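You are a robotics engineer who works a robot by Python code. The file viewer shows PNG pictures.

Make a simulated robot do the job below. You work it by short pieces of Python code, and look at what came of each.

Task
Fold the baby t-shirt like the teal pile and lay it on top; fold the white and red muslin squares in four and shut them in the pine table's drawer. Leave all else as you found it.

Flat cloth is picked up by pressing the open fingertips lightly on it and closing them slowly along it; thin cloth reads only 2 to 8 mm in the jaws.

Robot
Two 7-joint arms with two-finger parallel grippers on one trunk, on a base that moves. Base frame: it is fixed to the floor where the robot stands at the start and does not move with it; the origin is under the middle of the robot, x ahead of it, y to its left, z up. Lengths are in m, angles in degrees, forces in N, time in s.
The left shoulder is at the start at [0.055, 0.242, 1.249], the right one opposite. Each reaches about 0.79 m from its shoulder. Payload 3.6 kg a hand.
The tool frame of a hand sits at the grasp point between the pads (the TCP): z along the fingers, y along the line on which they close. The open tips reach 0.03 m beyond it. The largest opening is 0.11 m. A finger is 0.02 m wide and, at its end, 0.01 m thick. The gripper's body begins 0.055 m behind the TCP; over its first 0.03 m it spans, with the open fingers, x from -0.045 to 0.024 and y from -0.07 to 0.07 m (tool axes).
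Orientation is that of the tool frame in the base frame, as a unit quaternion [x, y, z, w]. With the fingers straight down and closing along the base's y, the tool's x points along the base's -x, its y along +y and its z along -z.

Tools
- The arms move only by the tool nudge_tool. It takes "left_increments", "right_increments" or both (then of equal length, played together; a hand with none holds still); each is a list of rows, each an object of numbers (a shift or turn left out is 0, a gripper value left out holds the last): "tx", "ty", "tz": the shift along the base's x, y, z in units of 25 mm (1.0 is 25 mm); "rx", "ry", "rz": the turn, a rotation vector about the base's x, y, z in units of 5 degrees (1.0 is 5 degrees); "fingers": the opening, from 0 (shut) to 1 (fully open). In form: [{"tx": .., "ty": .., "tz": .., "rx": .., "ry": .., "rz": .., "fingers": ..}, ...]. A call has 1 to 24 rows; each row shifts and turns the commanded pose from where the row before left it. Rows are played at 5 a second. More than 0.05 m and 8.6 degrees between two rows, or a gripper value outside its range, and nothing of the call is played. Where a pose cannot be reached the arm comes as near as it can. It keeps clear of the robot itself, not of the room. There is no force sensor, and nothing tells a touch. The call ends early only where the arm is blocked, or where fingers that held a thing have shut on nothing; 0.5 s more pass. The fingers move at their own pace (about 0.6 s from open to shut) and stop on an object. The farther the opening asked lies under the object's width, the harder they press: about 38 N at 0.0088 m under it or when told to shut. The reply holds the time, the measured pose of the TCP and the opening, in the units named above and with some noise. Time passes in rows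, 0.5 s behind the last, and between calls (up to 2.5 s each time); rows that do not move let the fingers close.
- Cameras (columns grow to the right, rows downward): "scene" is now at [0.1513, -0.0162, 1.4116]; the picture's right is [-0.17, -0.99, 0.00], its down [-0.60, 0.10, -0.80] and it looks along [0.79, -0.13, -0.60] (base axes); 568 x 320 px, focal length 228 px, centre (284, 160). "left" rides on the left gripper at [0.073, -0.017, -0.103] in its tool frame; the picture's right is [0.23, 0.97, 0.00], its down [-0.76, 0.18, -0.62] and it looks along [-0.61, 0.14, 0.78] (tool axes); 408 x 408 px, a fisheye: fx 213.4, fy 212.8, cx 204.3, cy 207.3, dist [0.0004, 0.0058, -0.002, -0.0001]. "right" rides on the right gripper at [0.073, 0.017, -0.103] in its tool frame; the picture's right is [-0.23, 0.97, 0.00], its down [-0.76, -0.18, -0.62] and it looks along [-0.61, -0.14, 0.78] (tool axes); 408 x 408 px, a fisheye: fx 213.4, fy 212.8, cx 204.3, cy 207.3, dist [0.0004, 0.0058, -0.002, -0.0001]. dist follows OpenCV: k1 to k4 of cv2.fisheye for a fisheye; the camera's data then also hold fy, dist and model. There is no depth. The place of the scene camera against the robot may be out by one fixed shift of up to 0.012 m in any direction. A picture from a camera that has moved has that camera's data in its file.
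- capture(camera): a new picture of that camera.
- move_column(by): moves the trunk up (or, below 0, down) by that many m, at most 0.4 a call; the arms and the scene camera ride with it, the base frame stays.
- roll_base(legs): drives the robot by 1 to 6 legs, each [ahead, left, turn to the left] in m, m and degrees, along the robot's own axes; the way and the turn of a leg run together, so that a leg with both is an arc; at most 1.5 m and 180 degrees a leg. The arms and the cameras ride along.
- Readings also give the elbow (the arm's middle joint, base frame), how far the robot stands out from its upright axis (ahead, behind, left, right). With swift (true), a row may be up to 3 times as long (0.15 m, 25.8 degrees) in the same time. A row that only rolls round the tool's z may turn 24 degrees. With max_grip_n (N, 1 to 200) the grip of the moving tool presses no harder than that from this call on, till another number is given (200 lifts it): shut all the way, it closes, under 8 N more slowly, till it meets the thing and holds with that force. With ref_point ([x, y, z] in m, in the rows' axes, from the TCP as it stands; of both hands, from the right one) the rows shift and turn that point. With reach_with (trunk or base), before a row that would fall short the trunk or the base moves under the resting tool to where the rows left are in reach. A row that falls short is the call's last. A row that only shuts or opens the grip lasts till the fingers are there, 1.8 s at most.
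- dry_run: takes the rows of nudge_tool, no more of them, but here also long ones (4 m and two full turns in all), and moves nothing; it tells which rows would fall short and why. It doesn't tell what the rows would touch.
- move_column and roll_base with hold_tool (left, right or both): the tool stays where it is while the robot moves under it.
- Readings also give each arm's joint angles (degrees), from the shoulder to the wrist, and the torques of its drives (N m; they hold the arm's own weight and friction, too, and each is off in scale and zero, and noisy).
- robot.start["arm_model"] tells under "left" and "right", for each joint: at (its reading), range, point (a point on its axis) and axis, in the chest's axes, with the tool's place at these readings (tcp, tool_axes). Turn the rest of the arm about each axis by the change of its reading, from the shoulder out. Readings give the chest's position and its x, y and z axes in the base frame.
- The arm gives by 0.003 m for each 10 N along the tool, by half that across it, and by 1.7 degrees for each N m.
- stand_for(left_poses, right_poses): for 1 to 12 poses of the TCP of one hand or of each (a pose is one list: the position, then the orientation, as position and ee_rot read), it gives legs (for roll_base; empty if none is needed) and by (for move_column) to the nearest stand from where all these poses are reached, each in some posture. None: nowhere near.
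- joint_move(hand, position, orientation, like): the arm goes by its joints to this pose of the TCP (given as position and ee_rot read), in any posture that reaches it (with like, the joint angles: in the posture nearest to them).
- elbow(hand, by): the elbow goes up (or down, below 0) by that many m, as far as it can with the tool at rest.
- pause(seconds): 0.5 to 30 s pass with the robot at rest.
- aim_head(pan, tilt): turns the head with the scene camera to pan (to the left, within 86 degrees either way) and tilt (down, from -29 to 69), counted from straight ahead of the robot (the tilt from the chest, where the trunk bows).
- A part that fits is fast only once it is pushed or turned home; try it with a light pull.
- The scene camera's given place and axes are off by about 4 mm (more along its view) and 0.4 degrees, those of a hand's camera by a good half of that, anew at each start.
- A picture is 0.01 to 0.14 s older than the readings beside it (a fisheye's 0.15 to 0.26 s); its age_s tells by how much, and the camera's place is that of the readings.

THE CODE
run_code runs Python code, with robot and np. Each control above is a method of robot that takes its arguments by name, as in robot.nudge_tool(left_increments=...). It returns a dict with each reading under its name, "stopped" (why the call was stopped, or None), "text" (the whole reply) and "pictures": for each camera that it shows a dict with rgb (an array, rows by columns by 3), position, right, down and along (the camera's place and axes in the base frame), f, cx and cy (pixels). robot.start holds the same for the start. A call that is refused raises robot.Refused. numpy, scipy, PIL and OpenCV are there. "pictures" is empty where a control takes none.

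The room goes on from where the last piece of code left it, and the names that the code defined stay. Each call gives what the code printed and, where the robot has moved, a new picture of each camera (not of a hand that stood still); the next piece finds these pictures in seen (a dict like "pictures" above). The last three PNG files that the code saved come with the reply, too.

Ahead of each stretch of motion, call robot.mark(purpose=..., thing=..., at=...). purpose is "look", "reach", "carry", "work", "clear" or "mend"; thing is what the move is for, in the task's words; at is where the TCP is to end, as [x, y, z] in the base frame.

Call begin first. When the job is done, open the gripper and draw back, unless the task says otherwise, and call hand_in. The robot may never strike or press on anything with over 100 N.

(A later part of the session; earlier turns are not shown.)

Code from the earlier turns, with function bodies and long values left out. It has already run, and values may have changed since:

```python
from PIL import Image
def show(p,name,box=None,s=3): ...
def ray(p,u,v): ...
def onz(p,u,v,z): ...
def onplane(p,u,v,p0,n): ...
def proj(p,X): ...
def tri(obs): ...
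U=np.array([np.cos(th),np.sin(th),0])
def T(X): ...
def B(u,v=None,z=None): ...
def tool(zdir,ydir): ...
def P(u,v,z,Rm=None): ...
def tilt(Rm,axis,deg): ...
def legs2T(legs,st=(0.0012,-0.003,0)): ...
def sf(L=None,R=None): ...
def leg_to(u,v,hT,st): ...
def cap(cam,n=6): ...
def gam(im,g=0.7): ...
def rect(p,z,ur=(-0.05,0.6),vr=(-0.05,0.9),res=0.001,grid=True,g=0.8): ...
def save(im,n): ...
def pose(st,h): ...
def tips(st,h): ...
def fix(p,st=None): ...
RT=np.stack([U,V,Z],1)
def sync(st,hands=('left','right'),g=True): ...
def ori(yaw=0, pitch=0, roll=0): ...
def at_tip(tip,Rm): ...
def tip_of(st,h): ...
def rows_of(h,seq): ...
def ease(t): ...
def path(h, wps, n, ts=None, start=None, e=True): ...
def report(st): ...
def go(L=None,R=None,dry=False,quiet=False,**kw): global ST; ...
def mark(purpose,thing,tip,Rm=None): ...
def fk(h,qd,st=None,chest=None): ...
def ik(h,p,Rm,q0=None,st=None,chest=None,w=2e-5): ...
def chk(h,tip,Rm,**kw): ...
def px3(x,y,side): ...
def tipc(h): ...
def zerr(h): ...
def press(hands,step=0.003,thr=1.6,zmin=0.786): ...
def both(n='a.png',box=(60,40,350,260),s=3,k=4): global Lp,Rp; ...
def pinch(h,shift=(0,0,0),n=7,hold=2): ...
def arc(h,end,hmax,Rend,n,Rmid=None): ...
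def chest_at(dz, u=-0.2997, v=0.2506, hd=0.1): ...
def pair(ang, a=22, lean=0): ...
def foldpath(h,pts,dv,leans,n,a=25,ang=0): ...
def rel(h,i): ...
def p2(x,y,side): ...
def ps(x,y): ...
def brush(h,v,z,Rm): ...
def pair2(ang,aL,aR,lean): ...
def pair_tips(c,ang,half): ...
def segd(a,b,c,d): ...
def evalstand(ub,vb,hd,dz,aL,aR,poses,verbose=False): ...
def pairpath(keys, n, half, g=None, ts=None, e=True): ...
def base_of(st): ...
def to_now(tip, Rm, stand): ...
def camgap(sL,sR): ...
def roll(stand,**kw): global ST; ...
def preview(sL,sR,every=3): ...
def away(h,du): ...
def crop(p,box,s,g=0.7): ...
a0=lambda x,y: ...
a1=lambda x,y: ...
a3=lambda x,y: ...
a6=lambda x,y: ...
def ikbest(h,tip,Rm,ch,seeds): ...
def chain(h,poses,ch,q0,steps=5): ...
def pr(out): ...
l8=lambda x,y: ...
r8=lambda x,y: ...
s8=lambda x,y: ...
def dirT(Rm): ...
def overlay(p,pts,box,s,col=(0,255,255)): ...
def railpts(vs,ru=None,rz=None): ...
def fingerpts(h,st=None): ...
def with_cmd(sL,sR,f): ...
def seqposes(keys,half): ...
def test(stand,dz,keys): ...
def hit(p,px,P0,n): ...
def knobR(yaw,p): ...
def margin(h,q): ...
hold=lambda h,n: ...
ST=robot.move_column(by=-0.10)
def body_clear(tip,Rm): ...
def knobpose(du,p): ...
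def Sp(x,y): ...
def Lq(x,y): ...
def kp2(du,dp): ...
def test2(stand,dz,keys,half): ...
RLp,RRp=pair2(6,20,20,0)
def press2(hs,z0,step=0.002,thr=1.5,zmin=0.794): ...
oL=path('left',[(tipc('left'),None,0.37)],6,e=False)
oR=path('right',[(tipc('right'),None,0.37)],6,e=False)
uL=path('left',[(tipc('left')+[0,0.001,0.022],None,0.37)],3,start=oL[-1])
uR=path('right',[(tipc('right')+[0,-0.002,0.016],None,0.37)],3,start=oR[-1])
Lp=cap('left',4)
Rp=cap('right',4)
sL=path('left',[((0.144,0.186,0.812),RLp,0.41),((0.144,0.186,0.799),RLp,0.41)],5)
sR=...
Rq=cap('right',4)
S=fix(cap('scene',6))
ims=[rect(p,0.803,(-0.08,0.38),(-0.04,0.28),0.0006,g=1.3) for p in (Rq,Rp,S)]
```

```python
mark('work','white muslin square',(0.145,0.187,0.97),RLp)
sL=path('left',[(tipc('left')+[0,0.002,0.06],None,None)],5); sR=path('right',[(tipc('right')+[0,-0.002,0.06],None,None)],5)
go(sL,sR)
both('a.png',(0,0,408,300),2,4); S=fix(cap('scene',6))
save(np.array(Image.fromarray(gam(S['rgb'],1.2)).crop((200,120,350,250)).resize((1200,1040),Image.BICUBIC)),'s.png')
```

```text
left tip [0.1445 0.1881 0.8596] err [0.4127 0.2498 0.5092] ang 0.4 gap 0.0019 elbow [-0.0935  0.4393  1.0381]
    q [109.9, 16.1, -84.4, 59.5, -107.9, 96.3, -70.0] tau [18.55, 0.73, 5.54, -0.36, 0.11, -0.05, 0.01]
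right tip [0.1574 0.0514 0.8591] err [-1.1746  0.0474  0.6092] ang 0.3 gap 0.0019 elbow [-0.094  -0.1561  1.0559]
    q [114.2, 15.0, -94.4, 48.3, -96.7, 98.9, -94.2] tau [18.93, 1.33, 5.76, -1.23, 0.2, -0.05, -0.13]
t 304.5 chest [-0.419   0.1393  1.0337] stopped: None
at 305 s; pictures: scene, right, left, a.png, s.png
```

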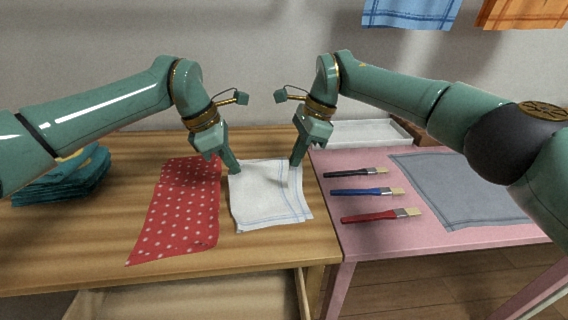

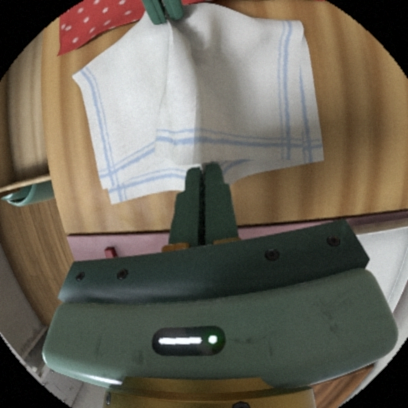

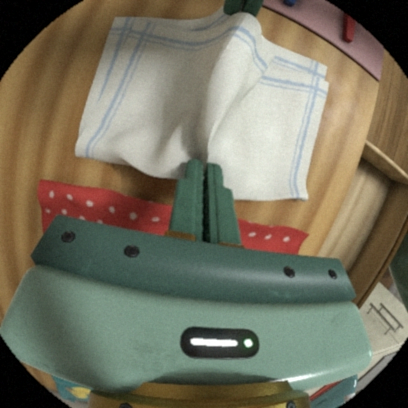

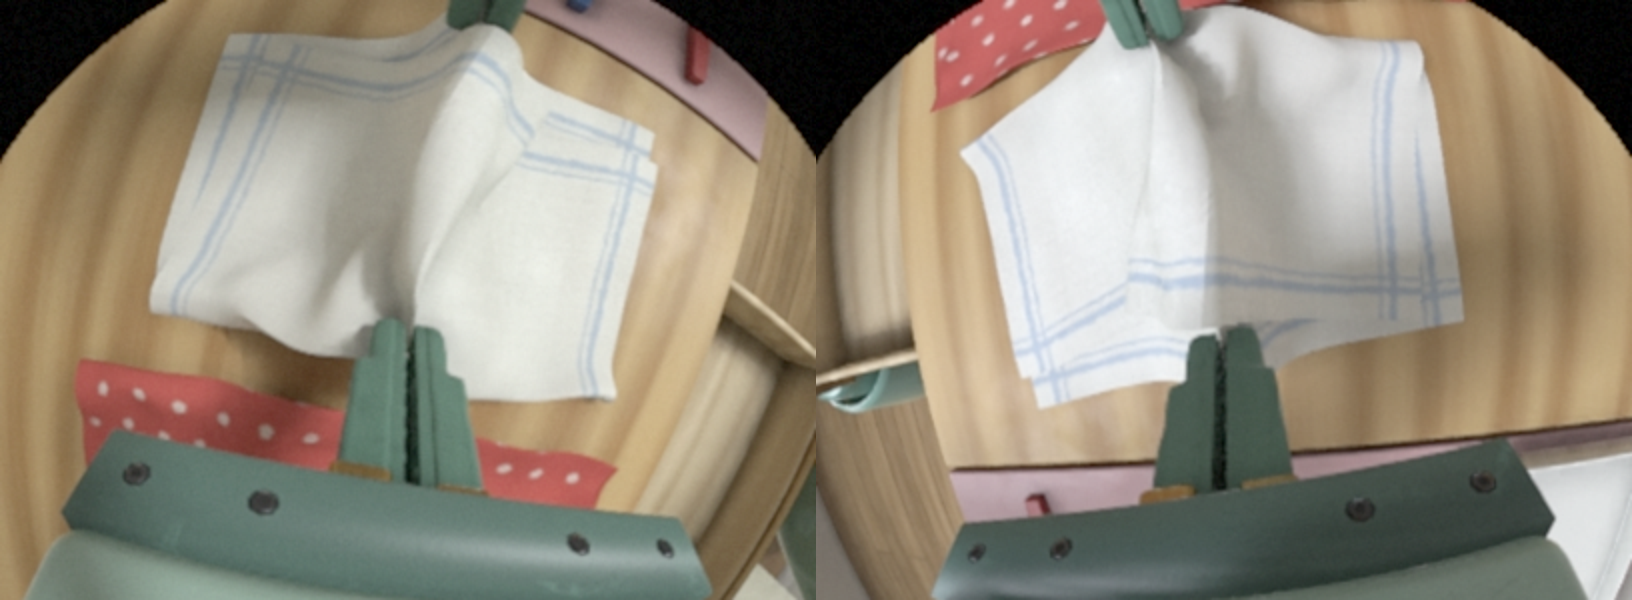

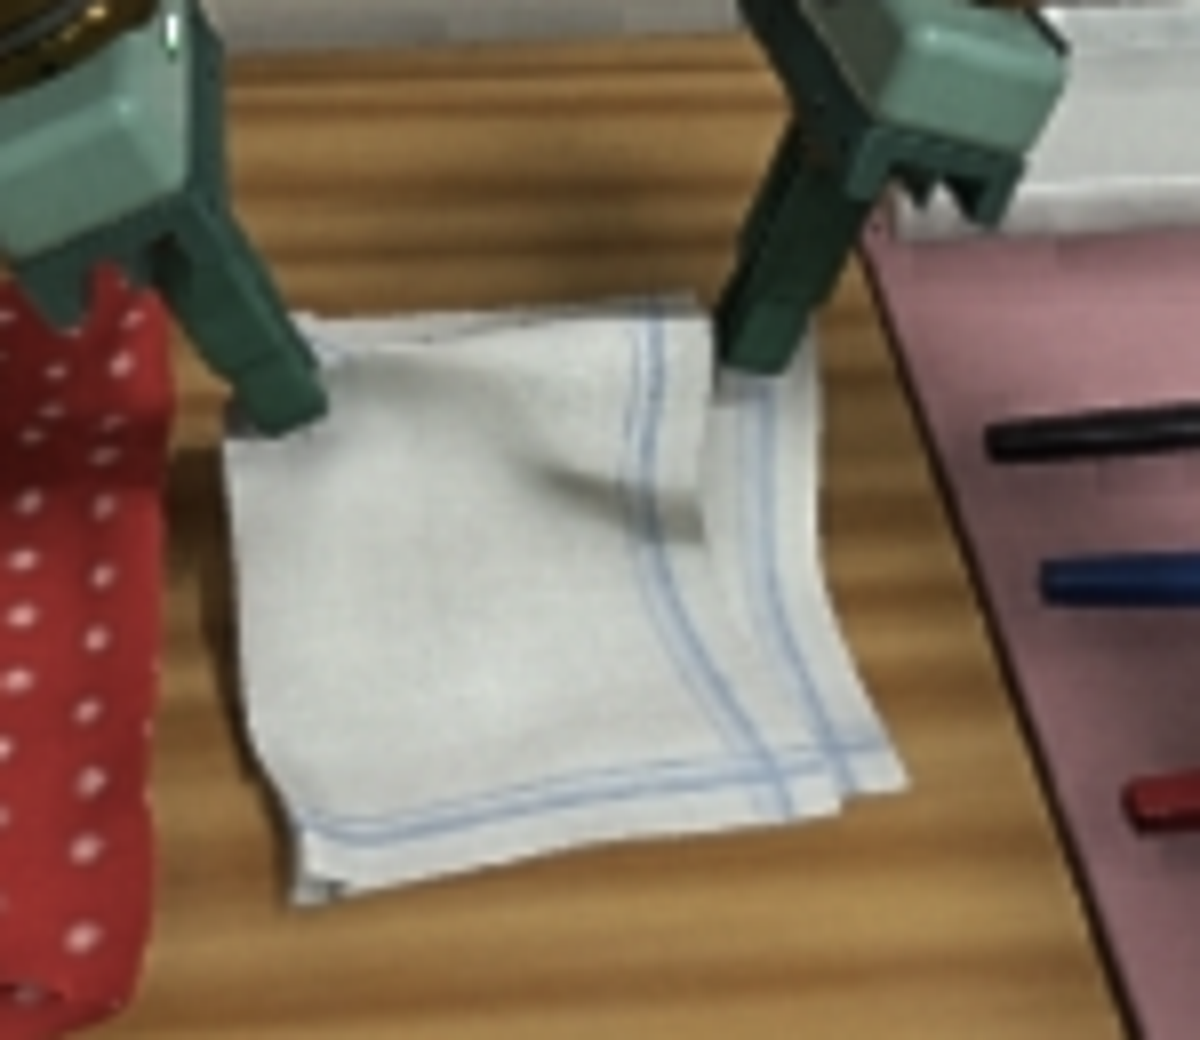

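```python
c=(tipc('left')+tipc('right'))/2; hf=np.linalg.norm(tipc('left')-tipc('right'))/2; print(c,hf)
keys=[(c,6,20,20,0),((0.149,0.12,0.955),6,20,20,0),((0.12,0.125,0.985),3,19,19,0),((0.06,0.135,0.985),0,18,18,0)]
sL,sR=pairpath(keys,11,hf); go(sL,sR,dry=True)
mark('carry','white muslin square',(-0.24,0.23,0.70),RLp)
go(sL,sR)
both('a.png',(0,0,408,300),2,4); S=fix(cap('scene',6))
save(np.array(Image.fromarray(gam(S['rgb'],1.2)).crop((170,50,370,240)).resize((1200,1140),Image.BICUBIC)),'s.png')
```

```text
[0.1512 0.1197 0.8588] 0.06863444834775027
dry: every row is in reach | max step [(23, np.float64(2.2)), (28, np.float64(2.2))]
left tip [0.0597 0.2042 0.9854] err [-0.162   0.6465  0.3683] ang 0.3 gap 0.0019 elbow [-0.1162  0.485   1.1071]
    q [123.0, 24.7, -81.5, 78.5, -105.7, 111.7, -68.3] tau [16.02, 2.01, 6.08, -1.22, -0.09, -0.01, -0.01]
right tip [0.0595 0.0664 0.9854] err [-0.5904  0.0079  0.3683] ang 0.2 gap 0.0019 elbow [-0.1265 -0.215   1.1281]
    q [128.4, 26.4, -90.1, 79.5, -96.6, 104.9, -67.5] tau [15.25, 0.57, 6.29, -2.66, 0.13, 0.24, -0.17]
t 307.3 chest [-0.4193  0.1393  1.034 ] stopped: None
at 310 s; pictures: scene, right, left, a.png, s.png
```

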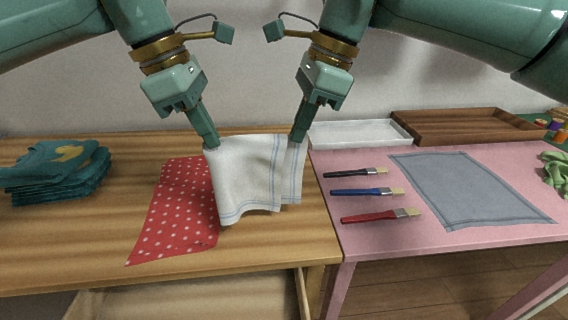

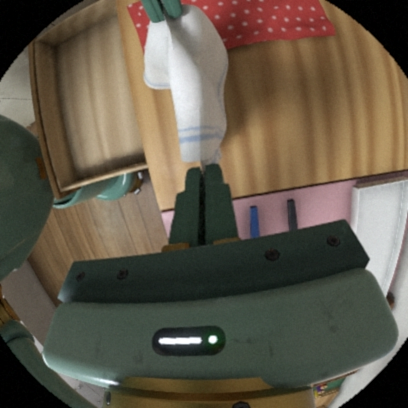

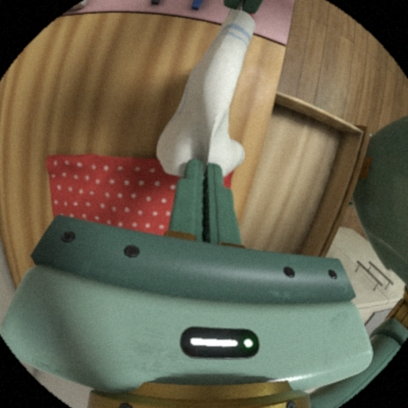

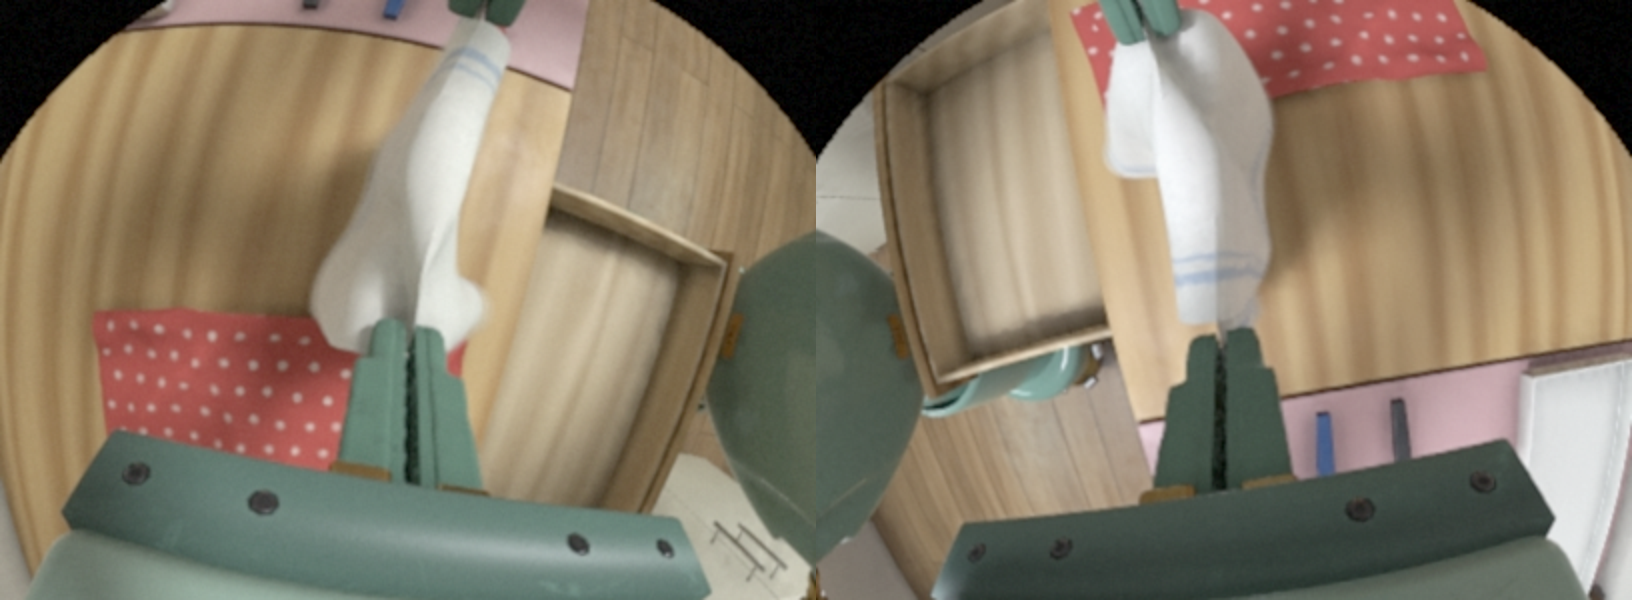

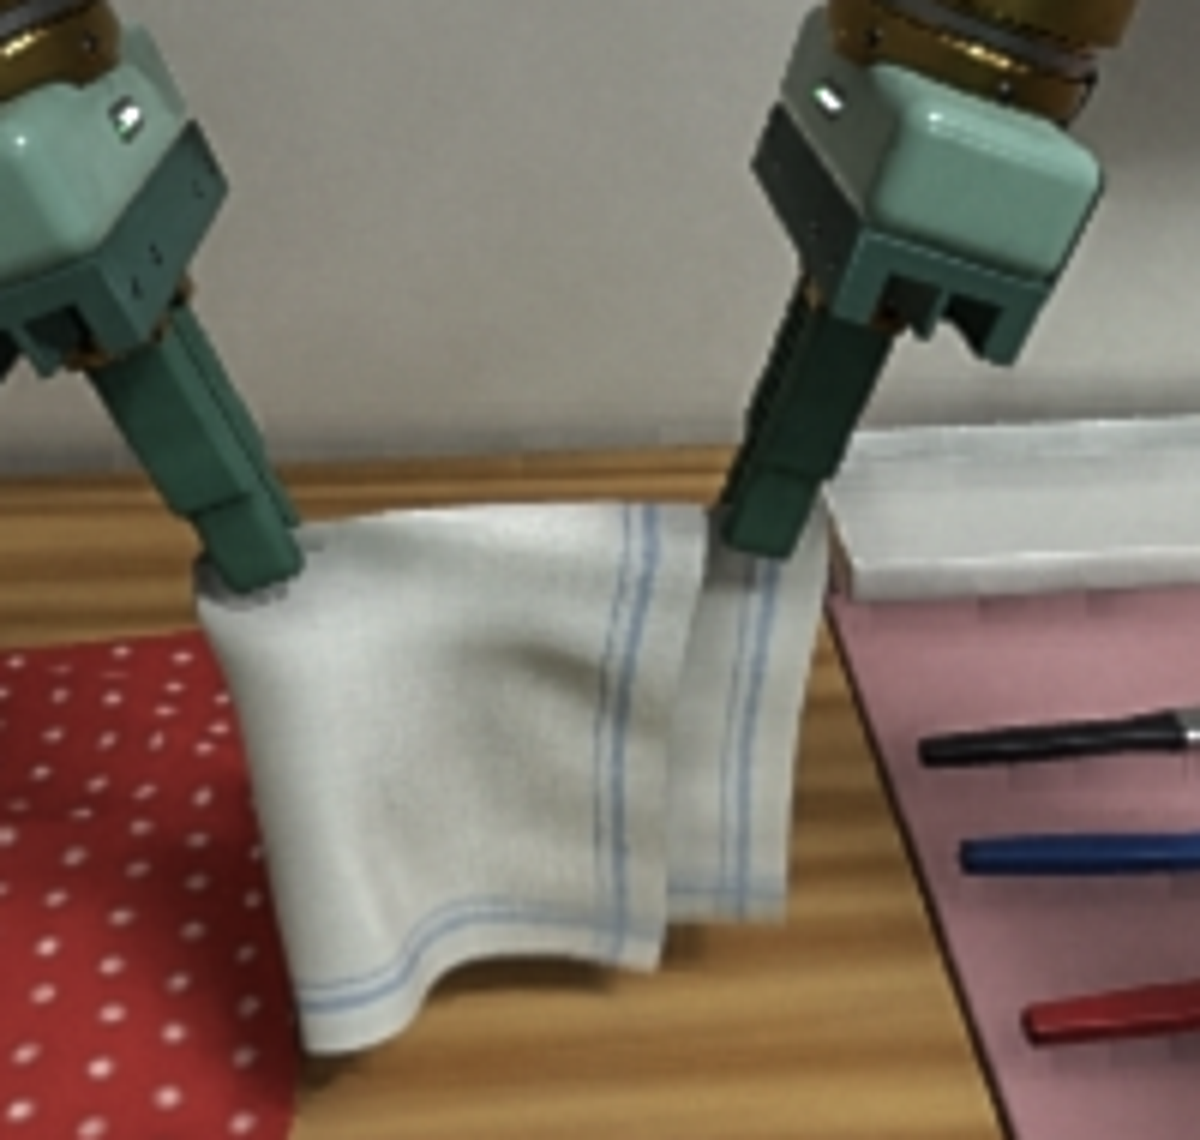

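```python
for name,px in dict(nearL=(320,1052),outerR=(655,968),innerR=(783,920)).items():
    q=(px[0]/6+170-0.5,px[1]/6+50-0.5); print(name,[np.round(T(onplane(S,*q,B(u_,0,0),U)),3) for u_ in (0.025,0.045,0.06)])
X,e=tri([(S,320/6+170-.5,1052/6+50-.5),(Rp,(1112-816)/2-.5,172/2-.5)]); print('near-left corner',T(X),e)
ims=[rect(p,z,(-0.35,0.0),(0.0,0.52),0.0007,g=0.7) for p,z in ((Lp,0.755),(Rp,0.755))]
ims2=[rect(p,z,(-0.35,0.0),(0.0,0.52),0.0007,g=0.7) for p,z in ((Lp,0.688),(Rp,0.688))]
save(np.vstack([np.hstack(ims),np.hstack(ims2)]),'b.png')
c=(tipc('left')+tipc('right'))/2
def laykeys(c,a0,vc,zt,a=15):
    return [(c,0,a0,a0,0),((-0.04,vc-0.008,0.975),0,16,16,0),((-0.08,vc,0.925),0,a,a,0),((-0.06,vc,zt+0.018),0,a,a,0)],[((-0.06,vc,zt+0.018),0,a,a,0),((-0.062,vc,zt),0,a,a,1),((-0.11,vc,zt-0.011),0,a,a,4),((-0.165,vc,zt-0.045),0,a,a,6),((-0.21,vc,zt-0.088),0,a,a,6),((-0.233,vc,0.712),0,a,a,5)]
kA,kB=laykeys(c,18,0.174,0.83)
aL_,aR_=pairpath(kA,10,hf); bL,bR=with_cmd(aL_,aR_,lambda: pairpath(kB,12,hf))
go(aL_+bL,aR_+bR,dry=True); preview(aL_+bL,aR_+bR,4)
```

```text
nearL [array([0.025, 0.208, 0.821]), array([0.045, 0.214, 0.797]), array([0.06 , 0.218, 0.779])]
outerR [array([0.025, 0.097, 0.849]), array([0.045, 0.095, 0.826]), array([0.06 , 0.094, 0.809])]
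innerR [array([0.025, 0.056, 0.867]), array([0.045, 0.051, 0.845]), array([0.06 , 0.048, 0.829])]
near-left corner [-0.0025  0.1897  0.8516] [5.955829964609637, 7.289816656540312]
dry: left hand would fall short: row 17, 18, 19, 20, 21 (row 17: joint 4 at its end (1 is at the shoulder); short by 0.026 m and 0.0 degrees; the last pose is in reach with the trunk moved by 0.05 m; with reach_with the robot looks for a place from which the rows are in reach)
right hand would fall short: row 19, 20 (row 19: joint 4 at its end (1 is at the shoulder); short by 0.01 m and 0.0 degrees; the last pose is in reach with the trunk moved by 0.05 m; with reach_with the robot looks for a place from which the rows are in reach) | max step [(37, np.float64(1.3)), (37, np.float64(1.3))]
3 L e0 elb [-0.14  0.54  1.1 ] wr [-0.03  0.29  1.19] q [ 122   37  -77  105 -105  112  -54] R e0 elb [-0.13 -0.23  1.13] wr [-0.03  0.03  1.19] q [129  29 -86 101 -97 102 -47]
7 L e0 elb [-0.15  0.57  1.04] wr [-0.08  0.3   1.1 ] q [ 111   43  -79  122 -111  102  -42] R e0 elb [-0.12 -0.24  1.08] wr [-0.08  0.05  1.1 ] q [ 119   31  -89  117 -105   92  -31]
11 L e0 elb [-0.15  0.57  1.01] wr [-0.07  0.3   1.04] q [ 104   44  -83  122 -118   96  -41] R e0 elb [-0.12 -0.24  1.05] wr [-0.07  0.05  1.04] q [ 113   31  -93  117 -112   86  -29]
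15 L e10 elb [-0.16  0.58  1.01] wr [-0.16  0.3   1.01] q [ 103   46  -90  141 -127   91  -22] R e0 elb [-0.12 -0.23  1.03] wr [-0.17  0.05  1.01] q [ 110   30  -97  137 -129   86   -7]
19 L e44 elb [-0.14  0.55  1.02] wr [-0.19  0.28  0.93] q [ 110   37 -116  141 -130   72   -5] R e15 elb [-0.12 -0.21  0.94] wr [-0.22  0.06  0.94] q [  92   25  -98  141 -150   98   -4]
21 L e44 elb [-0.13  0.54  1.01] wr [-0.2   0.28  0.91] q [ 107   35 -119  141 -136   71   -1] R e15 elb [-0.14 -0.21  0.89] wr [-0.24  0.06  0.92] q [  80   25  -94  141 -161  107  -11]
at 310 s; pictures: scene, b.png
```

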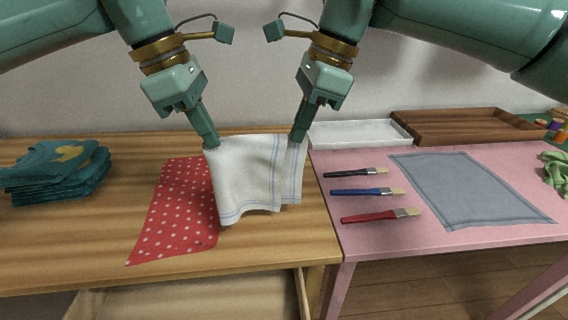

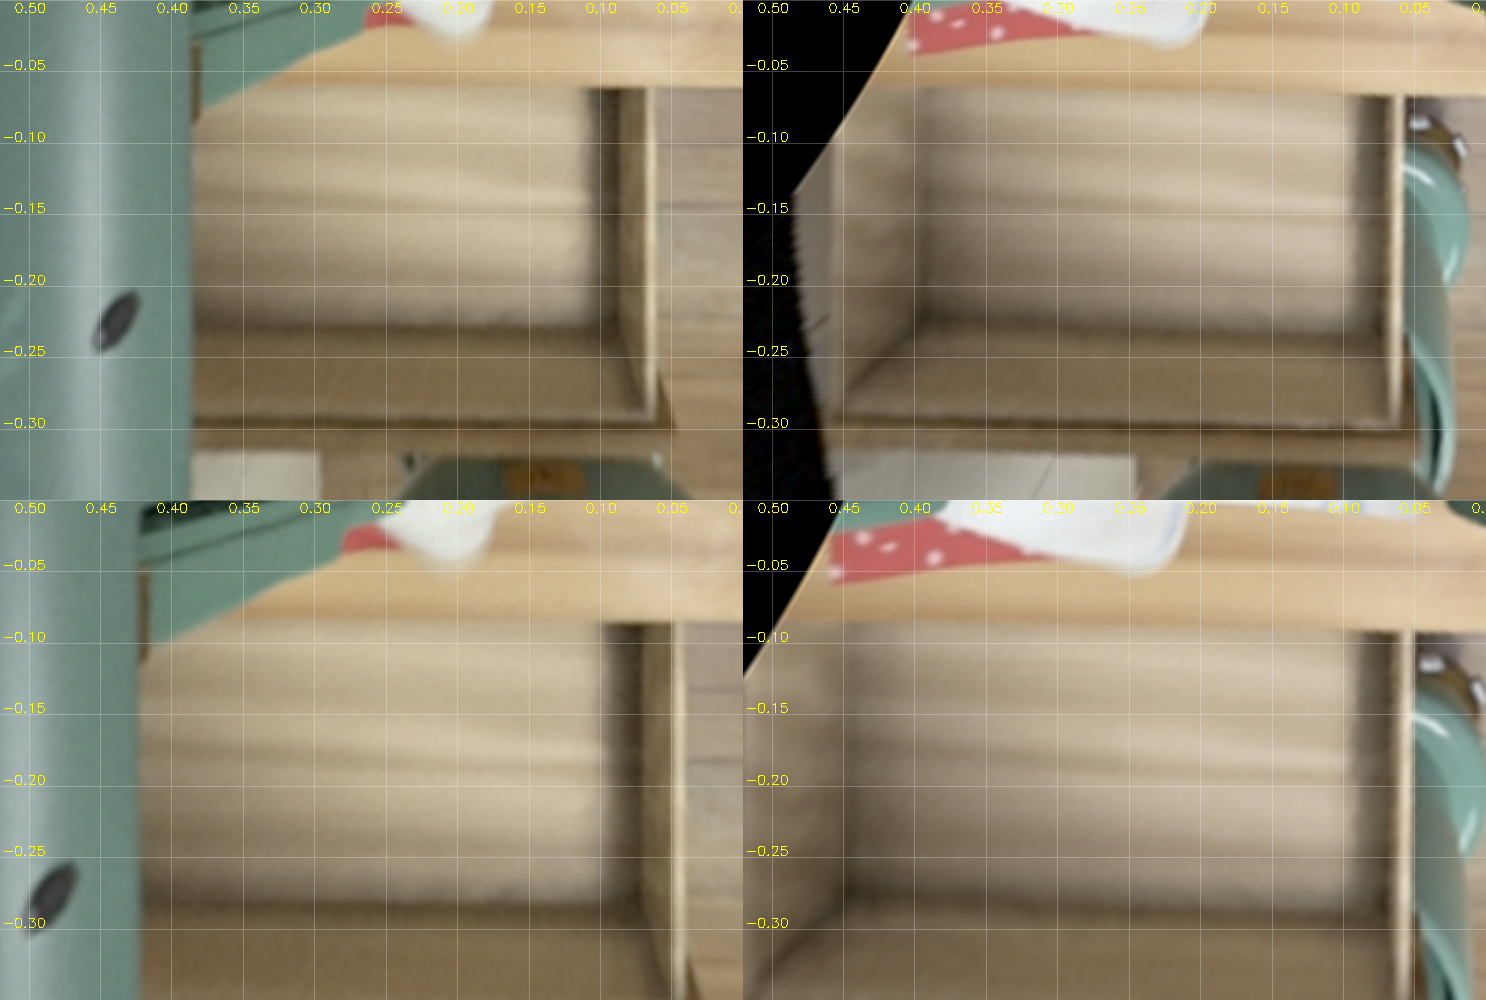

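```python
roll((-0.635,0.172,0)); report(ST)
c=(tipc('left')+tipc('right'))/2; print(c)
vc=0.174; a=15; zt=0.838
kA=[(c,0,18,18,0),((-0.085,vc,0.955),0,16,16,8),((-0.092,vc,0.90),0,a,a,18),((-0.066,vc,zt+0.015),0,a,a,24)]
kB=[kA[-1],((-0.066,vc,zt),0,a,a,24),((-0.11,vc,zt-0.011),0,a,a,21),((-0.165,vc,zt-0.042),0,a,a,14),((-0.22,vc,zt-0.088),0,a,a,3),((-0.252,vc,0.704),0,a,a,-5)]
aL_,aR_=pairpath(kA,9,hf); bL,bR=with_cmd(aL_,aR_,lambda: pairpath(kB,14,hf))
go(aL_+bL,aR_+bR,dry=True); preview(aL_+bL,aR_+bR,4); print(camgap(aL_+bL,aR_+bR))
def hand_pts(p,Rm,g):
    A=RT.T@Rm; pts=[]
    for z_,t_,w_ in [(0.03,0.010,0.010),(0.012,0.012,0.011),(0.008,0.017,0.012),(-0.02,0.019,0.013),(-0.055,0.022,0.013)]:
        for sy in (-1,1):
            for x_ in (-w_,w_):
                for y_ in (g/2,g/2+t_): pts.append([x_,sy*y_,z_])
    for z_ in (-0.055,-0.085):
        for x_ in (-0.026,0.024):
            for y_ in np.linspace(-0.07,0.07,15): pts.append([x_,y_,z_])
        for y_ in (-0.025,0,0.025): pts.append([-0.045,y_,z_])
    pts=np.array(pts); ext=[]
    for i in range(0,32): ext+= [pts[i]*(1-t)+pts[i+8]*t for t in (0.33,0.66)]
    return p+np.vstack([pts,ext])@A.T
BOX={'top':((-0.046,-0.02,0.775),(0.5,1.0,0.80)),'frontpanel':((-0.308,0.04,0.672),(-0.29,0.48,0.771)),'frontwall':((-0.29,0.06,0.68),(-0.283,0.46,0.756)),'rwall':((-0.29,0.06,0.68),(0.1,0.068,0.756)),'lwall':((-0.29,0.452,0.68),(0.1,0.46,0.756)),'floor':((-0.29,0.06,0.67),(0.1,0.46,0.688))}
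def clear(seq):
    out={}
    for i,(p,Rm,g) in enumerate(seq):
        P=hand_pts(p,Rm,max(g*0.11,0.002))
        for k,(lo,hi) in BOX.items():
            d=np.linalg.norm(np.maximum(np.maximum(np.array(lo)-P,P-np.array(hi)),0),axis=1).min()
            if d<out.get(k,(1,0))[0]: out[k]=(round(float(d),3),i)
    return {k:v for k,v in out.items() if v[0]<0.04}
print(clear(aL_+bL),clear(aR_+bR))
```

```text
[-0.103  0.033 -0.   ] -> [-0.636  0.172  0.   ] None [0.65, 0.3, 0.42, 0.42]
left tip [-0.0423  0.2376  0.9863] err [0. 0. 0.] ang 0.0 gap 0.0019 elbow [-0.2181  0.5187  1.107 ]
    q [123.2, 24.7, -81.5, 78.7, -105.9, 111.6, -68.1] tau [15.87, 1.76, 6.25, -0.98, -0.13, -0.12, 0.03]
right tip [-0.0426  0.1001  0.9865] err [0. 0. 0.] ang 0.0 gap 0.0019 elbow [-0.2276 -0.1809  1.1292]
    q [128.5, 26.4, -90.0, 79.5, -96.6, 105.0, -67.5] tau [14.69, 0.83, 6.87, -2.26, -0.1, 0.09, -0.09]
t 311.1 chest [-0.5214  0.1726  1.0343] stopped: None
[-0.0424  0.1689  0.9864]
dry: every row is in reach | max step [(25, np.float64(4.4)), (25, np.float64(4.4))]
3 L e0 elb [-0.23  0.56  1.08] wr [-0.13  0.3   1.15] q [ 118   34  -80  106 -116  102  -49] R e0 elb [-0.24 -0.22  1.11] wr [-0.13  0.05  1.15] q [ 125   34  -89  106 -107   93  -46]
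7 L e0 elb [-0.24  0.58  1.03] wr [-0.16  0.3   1.06] q [ 109   37  -85  117 -134   90  -38] R e0 elb [-0.24 -0.23  1.07] wr [-0.16  0.05  1.06] q [ 117   36  -94  116 -127   82  -32]
11 L e0 elb [-0.24  0.58  1.02] wr [-0.17  0.3   1.03] q [ 105   37  -87  119 -138   88  -35] R e0 elb [-0.24 -0.23  1.05] wr [-0.17  0.05  1.03] q [ 114   37  -96  119 -132   80  -29]
15 L e0 elb [-0.24  0.59  1.  ] wr [-0.22  0.3   1.  ] q [ 101   39  -88  130 -137   92  -27] R e0 elb [-0.24 -0.24  1.03] wr [-0.22  0.05  1.  ] q [ 110   38  -97  129 -131   83  -21]
19 L e0 elb [-0.25  0.59  0.96] wr [-0.23  0.3   0.95] q [  92   39  -90  131 -133   90  -25] R e0 elb [-0.24 -0.24  0.99] wr [-0.23  0.05  0.95] q [ 101   38 -100  130 -128   80  -19]
22 L e0 elb [-0.26  0.59  0.94] wr [-0.23  0.3   0.92] q [  88   39  -92  129 -132   87  -25] R e0 elb [-0.24 -0.24  0.97] wr [-0.23  0.05  0.92] q [  97   37 -102  128 -127   78  -19]
[0.08 0.07 0.07 0.07 0.07 0.07 0.07 0.07 0.07 0.07 0.07 0.07 0.07 0.07 0.07 0.07 0.07 0.07 0.07 0.07 0.07 0.07 0.07]
{'top': (0.039, 10), 'frontpanel': (0.012, 22), 'frontwall': (0.015, 22), 'floor': (0.012, 22)} {'top': (0.039, 10), 'frontpanel': (0.012, 22), 'frontwall': (0.015, 22), 'rwall': (0.009, 22), 'floor': (0.012, 22)}
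at 311 s; pictures: scene, right, left
```

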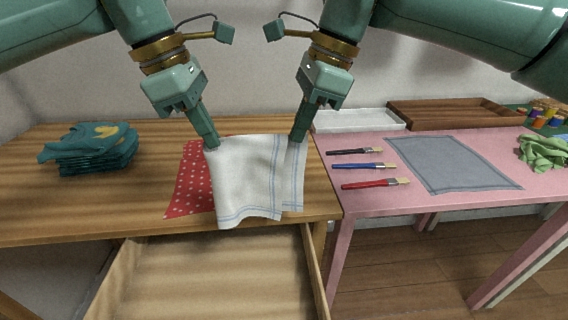

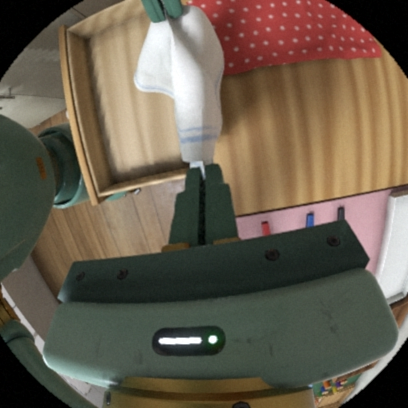

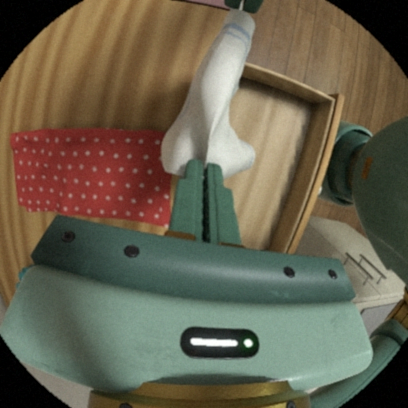

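```python
kA[-1]=((-0.062,vc,zt+0.015),0,a,a,24)
aL_,aR_=pairpath(kA,10,hf)
go(aL_,aR_)
both('a.png',(0,0,408,300),2,4); S=fix(cap('scene',6))
save(np.array(Image.fromarray(gam(S['rgb'],1.0)).crop((140,120,380,320)).resize((1200,1000),Image.BICUBIC)),'s.png')
```

```text
left tip [-0.0616  0.2424  0.852 ] err [ 0.513  -0.2083 -0.9725] ang 0.4 gap 0.0019 elbow [-0.2337  0.5747  1.03  ]
    q [108.5, 36.2, -86.5, 114.6, -134.2, 87.7, -38.3] tau [14.85, 1.42, 6.42, -0.21, -0.5, -0.06, 0.0]
right tip [-0.0619  0.1058  0.8519] err [ 0.2151  0.3368 -1.0725] ang 0.4 gap 0.0019 elbow [-0.2342 -0.2279  1.0619]
    q [116.3, 35.7, -95.7, 114.6, -128.2, 79.4, -32.6] tau [14.45, 1.74, 7.34, -0.97, -0.47, -0.12, -0.11]
t 316.0 chest [-0.5208  0.1722  1.0341] stopped: None
at 316 s; pictures: scene, right, left, a.png, s.png
```

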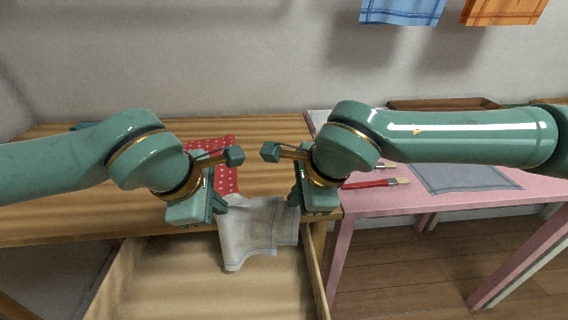

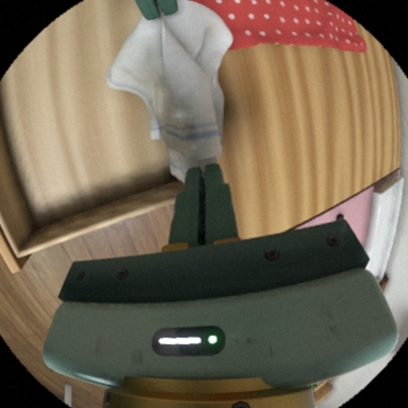

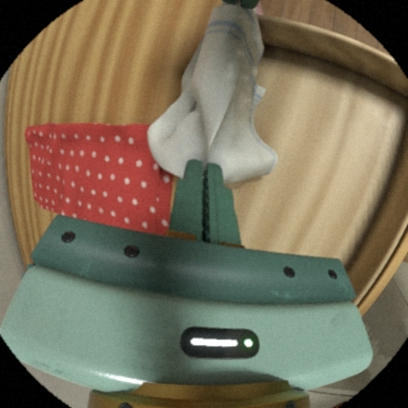

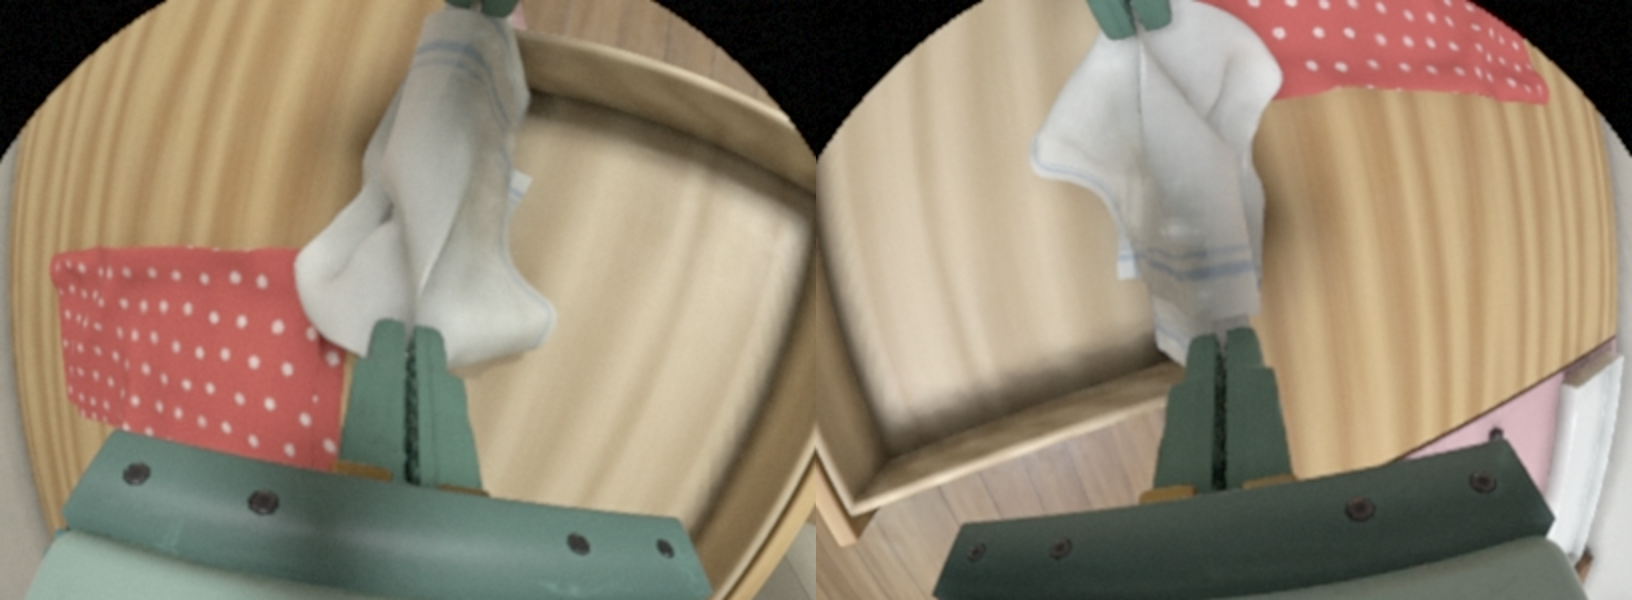

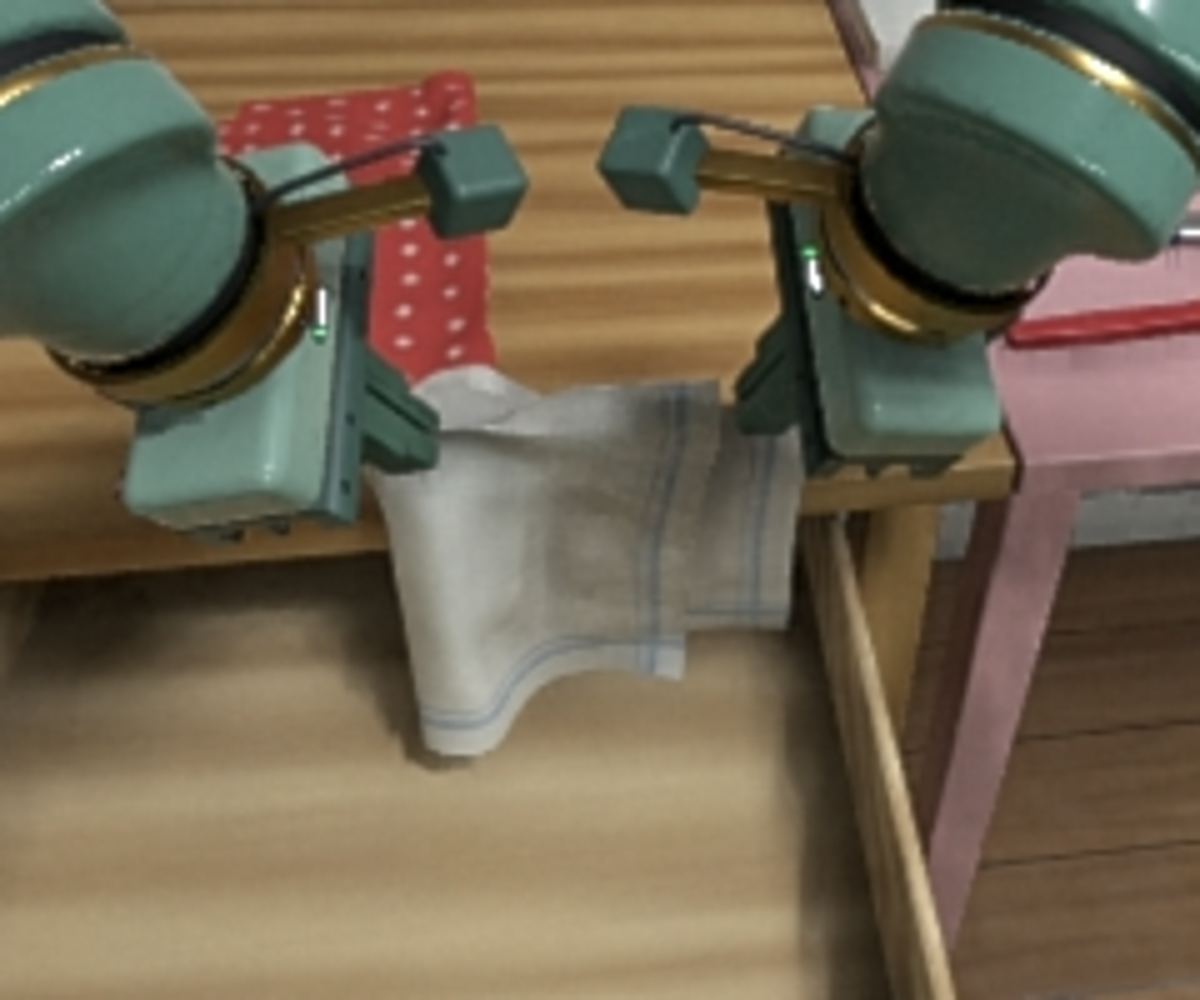

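```python
X,e=tri([(Lp,548/2-.5,325/2-.5),(Rp,(1036-816)/2-.5,160/2-.5),(S,140+465/5-.5,120+752/5-.5)]); print('near-left corner',T(X),e)
X,e=tri([(Lp,530/2-.5,178/2-.5),(Rp,(1118-816)/2-.5,277/2-.5),(S,140+683/5-.5,120+678/5-.5)]); print('outer right corner',T(X),e)
X,e=tri([(Lp,297/2-.5,265/2-.5),(Rp,(1281-816)/2-.5,78/2-.5),(S,140+475/5-.5,120+367/5-.5)]); print('far lobe',T(X),e)
for z in (0.70,0.71): print('inner right',T(onz(S,140+787/5-.5,120+628/5-.5,z)))
```

```text
near-left corner [-0.1074  0.2343  0.7058] [1.93000513783156, 3.02429694814226, 0.6846279417062707]
outer right corner [-0.0707  0.1384  0.6878] [2.6152298417473707, 2.7676284987463156, 0.20176969554715912]
far lobe [0.0144 0.225  0.8146] [2.9583227671625236, 5.407017324613176, 1.363795310790293]
inner right [-0.0569  0.0866  0.7   ]
inner right [-0.0634  0.0879  0.71  ]
at 316 s; pictures: none, as the robot has not moved
```

```python
kB=[kA[-1],((-0.075,vc,0.844),0,a,a,24),((-0.11,vc,0.839),0,a,a,23),((-0.165,vc,0.819),0,a,a,17),((-0.213,vc,0.777),0,a,a,8),((-0.244,vc,0.735),0,a,a,-1),((-0.257,vc,0.706),0,a,a,-6)]
bL,bR=pairpath(kB,16,hf); print(clear(bL),clear(bR))
t=robot.dry_run(left_increments=rows_of('left',bL),right_increments=rows_of('right',bR))['text']; print(t)
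if 'every row' in t:
    go(bL,bR)
    both('a.png',(0,0,408,300),2,4); S=fix(cap('scene',6))
    ims=[rect(p,0.695,(-0.31,-0.02),(0.03,0.32),0.0005,g=0.8) for p in (Lp,Rp,S)]
    save(np.hstack(ims),'b.png')
```

```text
{'frontpanel': (0.014, 15), 'frontwall': (0.01, 15), 'floor': (0.014, 15)} {'frontpanel': (0.014, 15), 'frontwall': (0.01, 15), 'rwall': (0.01, 15), 'floor': (0.014, 15)}
every row is in reach
left tip [-0.2575  0.242   0.7072] err [-0.4335 -0.5332  1.181 ] ang 0.2 gap 0.0019 elbow [-0.2586  0.5877  0.9391]
    q [88.5, 38.9, -92.7, 129.1, -131.0, 86.6, -24.6] tau [10.5, 2.04, 4.54, 1.4, 0.02, 0.13, -0.01]
right tip [-0.2567  0.1059  0.7054] err [ 0.3745  0.6258 -0.619 ] ang 0.3 gap 0.0019 elbow [-0.2431 -0.2348  0.972 ]
    q [97.2, 37.1, -102.3, 128.4, -125.4, 77.6, -19.0] tau [10.7, 1.31, 5.86, 1.06, 0.15, 0.25, -0.13]
t 320.0 chest [-0.5216  0.1725  1.035 ] stopped: None
at 320 s; pictures: scene, right, left, a.png, b.png
```

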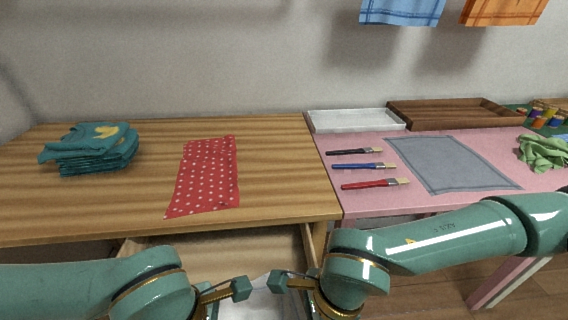

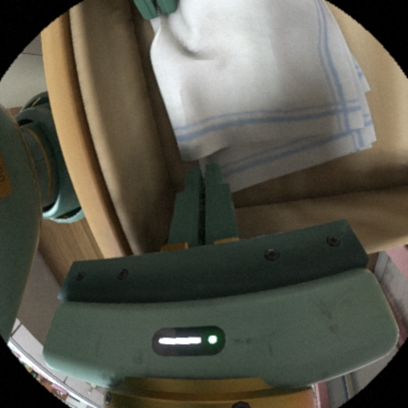

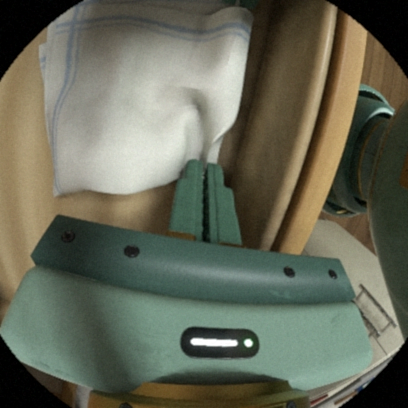

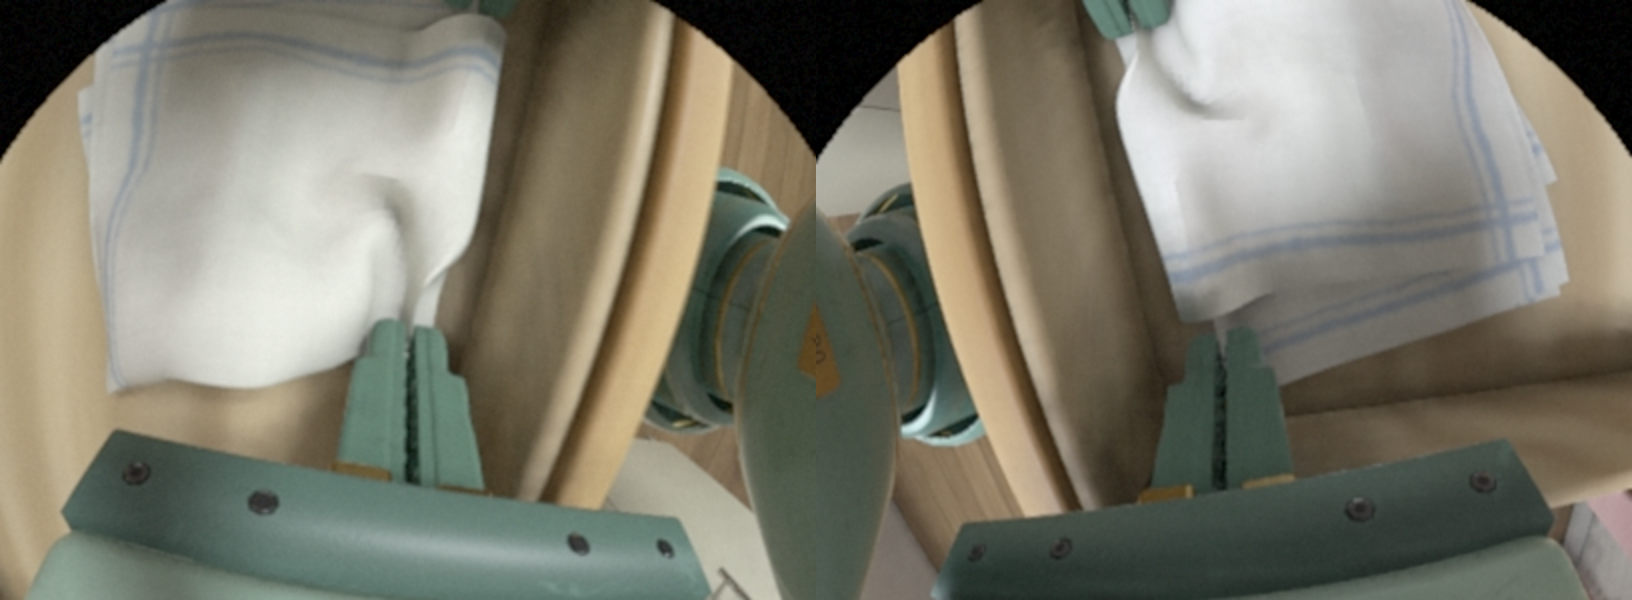

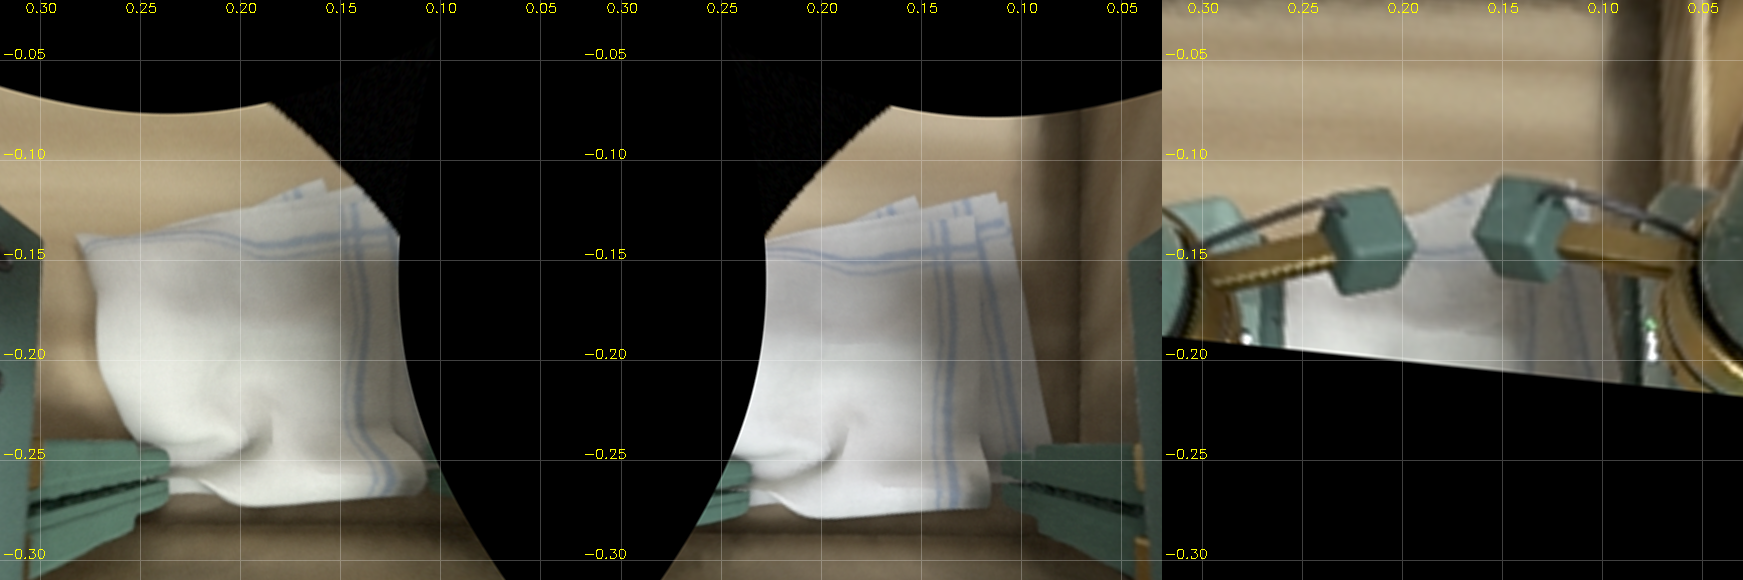

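```python
Ra=pair2(0,15,15,-11); Rb=pair2(0,15,15,-10)
out={}
for i,h in enumerate(('left','right')):
    t0=tipc(h); sg=1 if h=='left' else -1
    s1=path(h,[(t0+[-0.003,0,0.002],Ra[i],0.11)],3,e=False)
    s2=path(h,[(t0+[-0.006,0.002*sg,0.022],Ra[i],0.11),(t0+[-0.002,0.003*sg,0.06],Rb[i],0.11),(t0+[0.03,0.02,0.115],pair2(0,16,16,-4)[i],0.2)],8,start=s1[-1])
    out[h]=s1+s2
print(clear(out['left']),clear(out['right'])); go(out['left'],out['right'],dry=True)
```

```text
{'frontpanel': (0.008, 4), 'frontwall': (0.001, 4), 'floor': (0.014, 0)} {'frontpanel': (0.008, 4), 'frontwall': (0.001, 4), 'rwall': (0.009, 0), 'floor': (0.014, 0)}
dry: every row is in reach | max step [(20, np.float64(1.9)), (20, np.float64(1.9))]
at 320 s; pictures: scene
```

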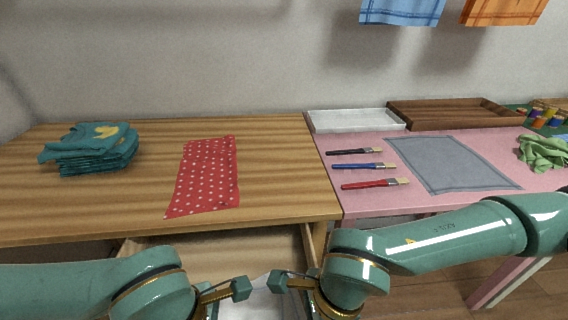

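```python
for i,h in enumerate(('left','right')):
    t0=tipc(h); sg=1 if h=='left' else -1
    s1=path(h,[(t0+[-0.001,0,0.002],Ra[i],0.11)],3,e=False)
    s2=path(h,[(t0+[-0.003,0.001*sg,0.022],Ra[i],0.11),(t0+[-0.001,0.002*sg,0.06],Rb[i],0.11),(t0+[0.03,0.02,0.115],pair2(0,16,16,-4)[i],0.2)],8,start=s1[-1])
    out[h]=s1+s2
print(clear(out['left']),clear(out['right']))
mark('clear','white muslin square',tipc('left')+[0.03,0.02,0.115],Rb[0])
go(out['left'],out['right'])
both('a.png',(0,0,408,300),2,4); S=fix(cap('scene',6))
ims=[rect(p,0.697,(-0.31,-0.02),(0.03,0.32),0.0005,g=0.9) for p in (Lp,Rp)]
save(np.hstack(ims),'b.png')
```

```text
{'frontpanel': (0.011, 4), 'frontwall': (0.004, 4), 'floor': (0.014, 0)} {'frontpanel': (0.011, 4), 'frontwall': (0.004, 4), 'rwall': (0.009, 0), 'floor': (0.014, 0)}
left tip [-0.2269  0.2629  0.8211] err [0.2862 0.1883 0.1324] ang 0.4 gap 0.0224 elbow [-0.258   0.6069  1.0049]
    q [101.7, 43.3, -82.0, 130.4, -115.4, 96.0, -32.0] tau [12.48, 0.91, 5.82, -0.03, 0.0, -0.2, 0.01]
right tip [-0.2264  0.1255  0.821 ] err [0.6758 0.2433 0.0324] ang 0.4 gap 0.0218 elbow [-0.2299 -0.223   1.037 ]
    q [110.0, 34.8, -91.0, 127.0, -110.8, 87.1, -23.3] tau [11.38, 0.39, 6.97, -0.3, 0.11, -0.13, -0.14]
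t 322.8 chest [-0.5213  0.1725  1.0349] stopped: None
at 323 s; pictures: scene, right, left, a.png, b.png
```

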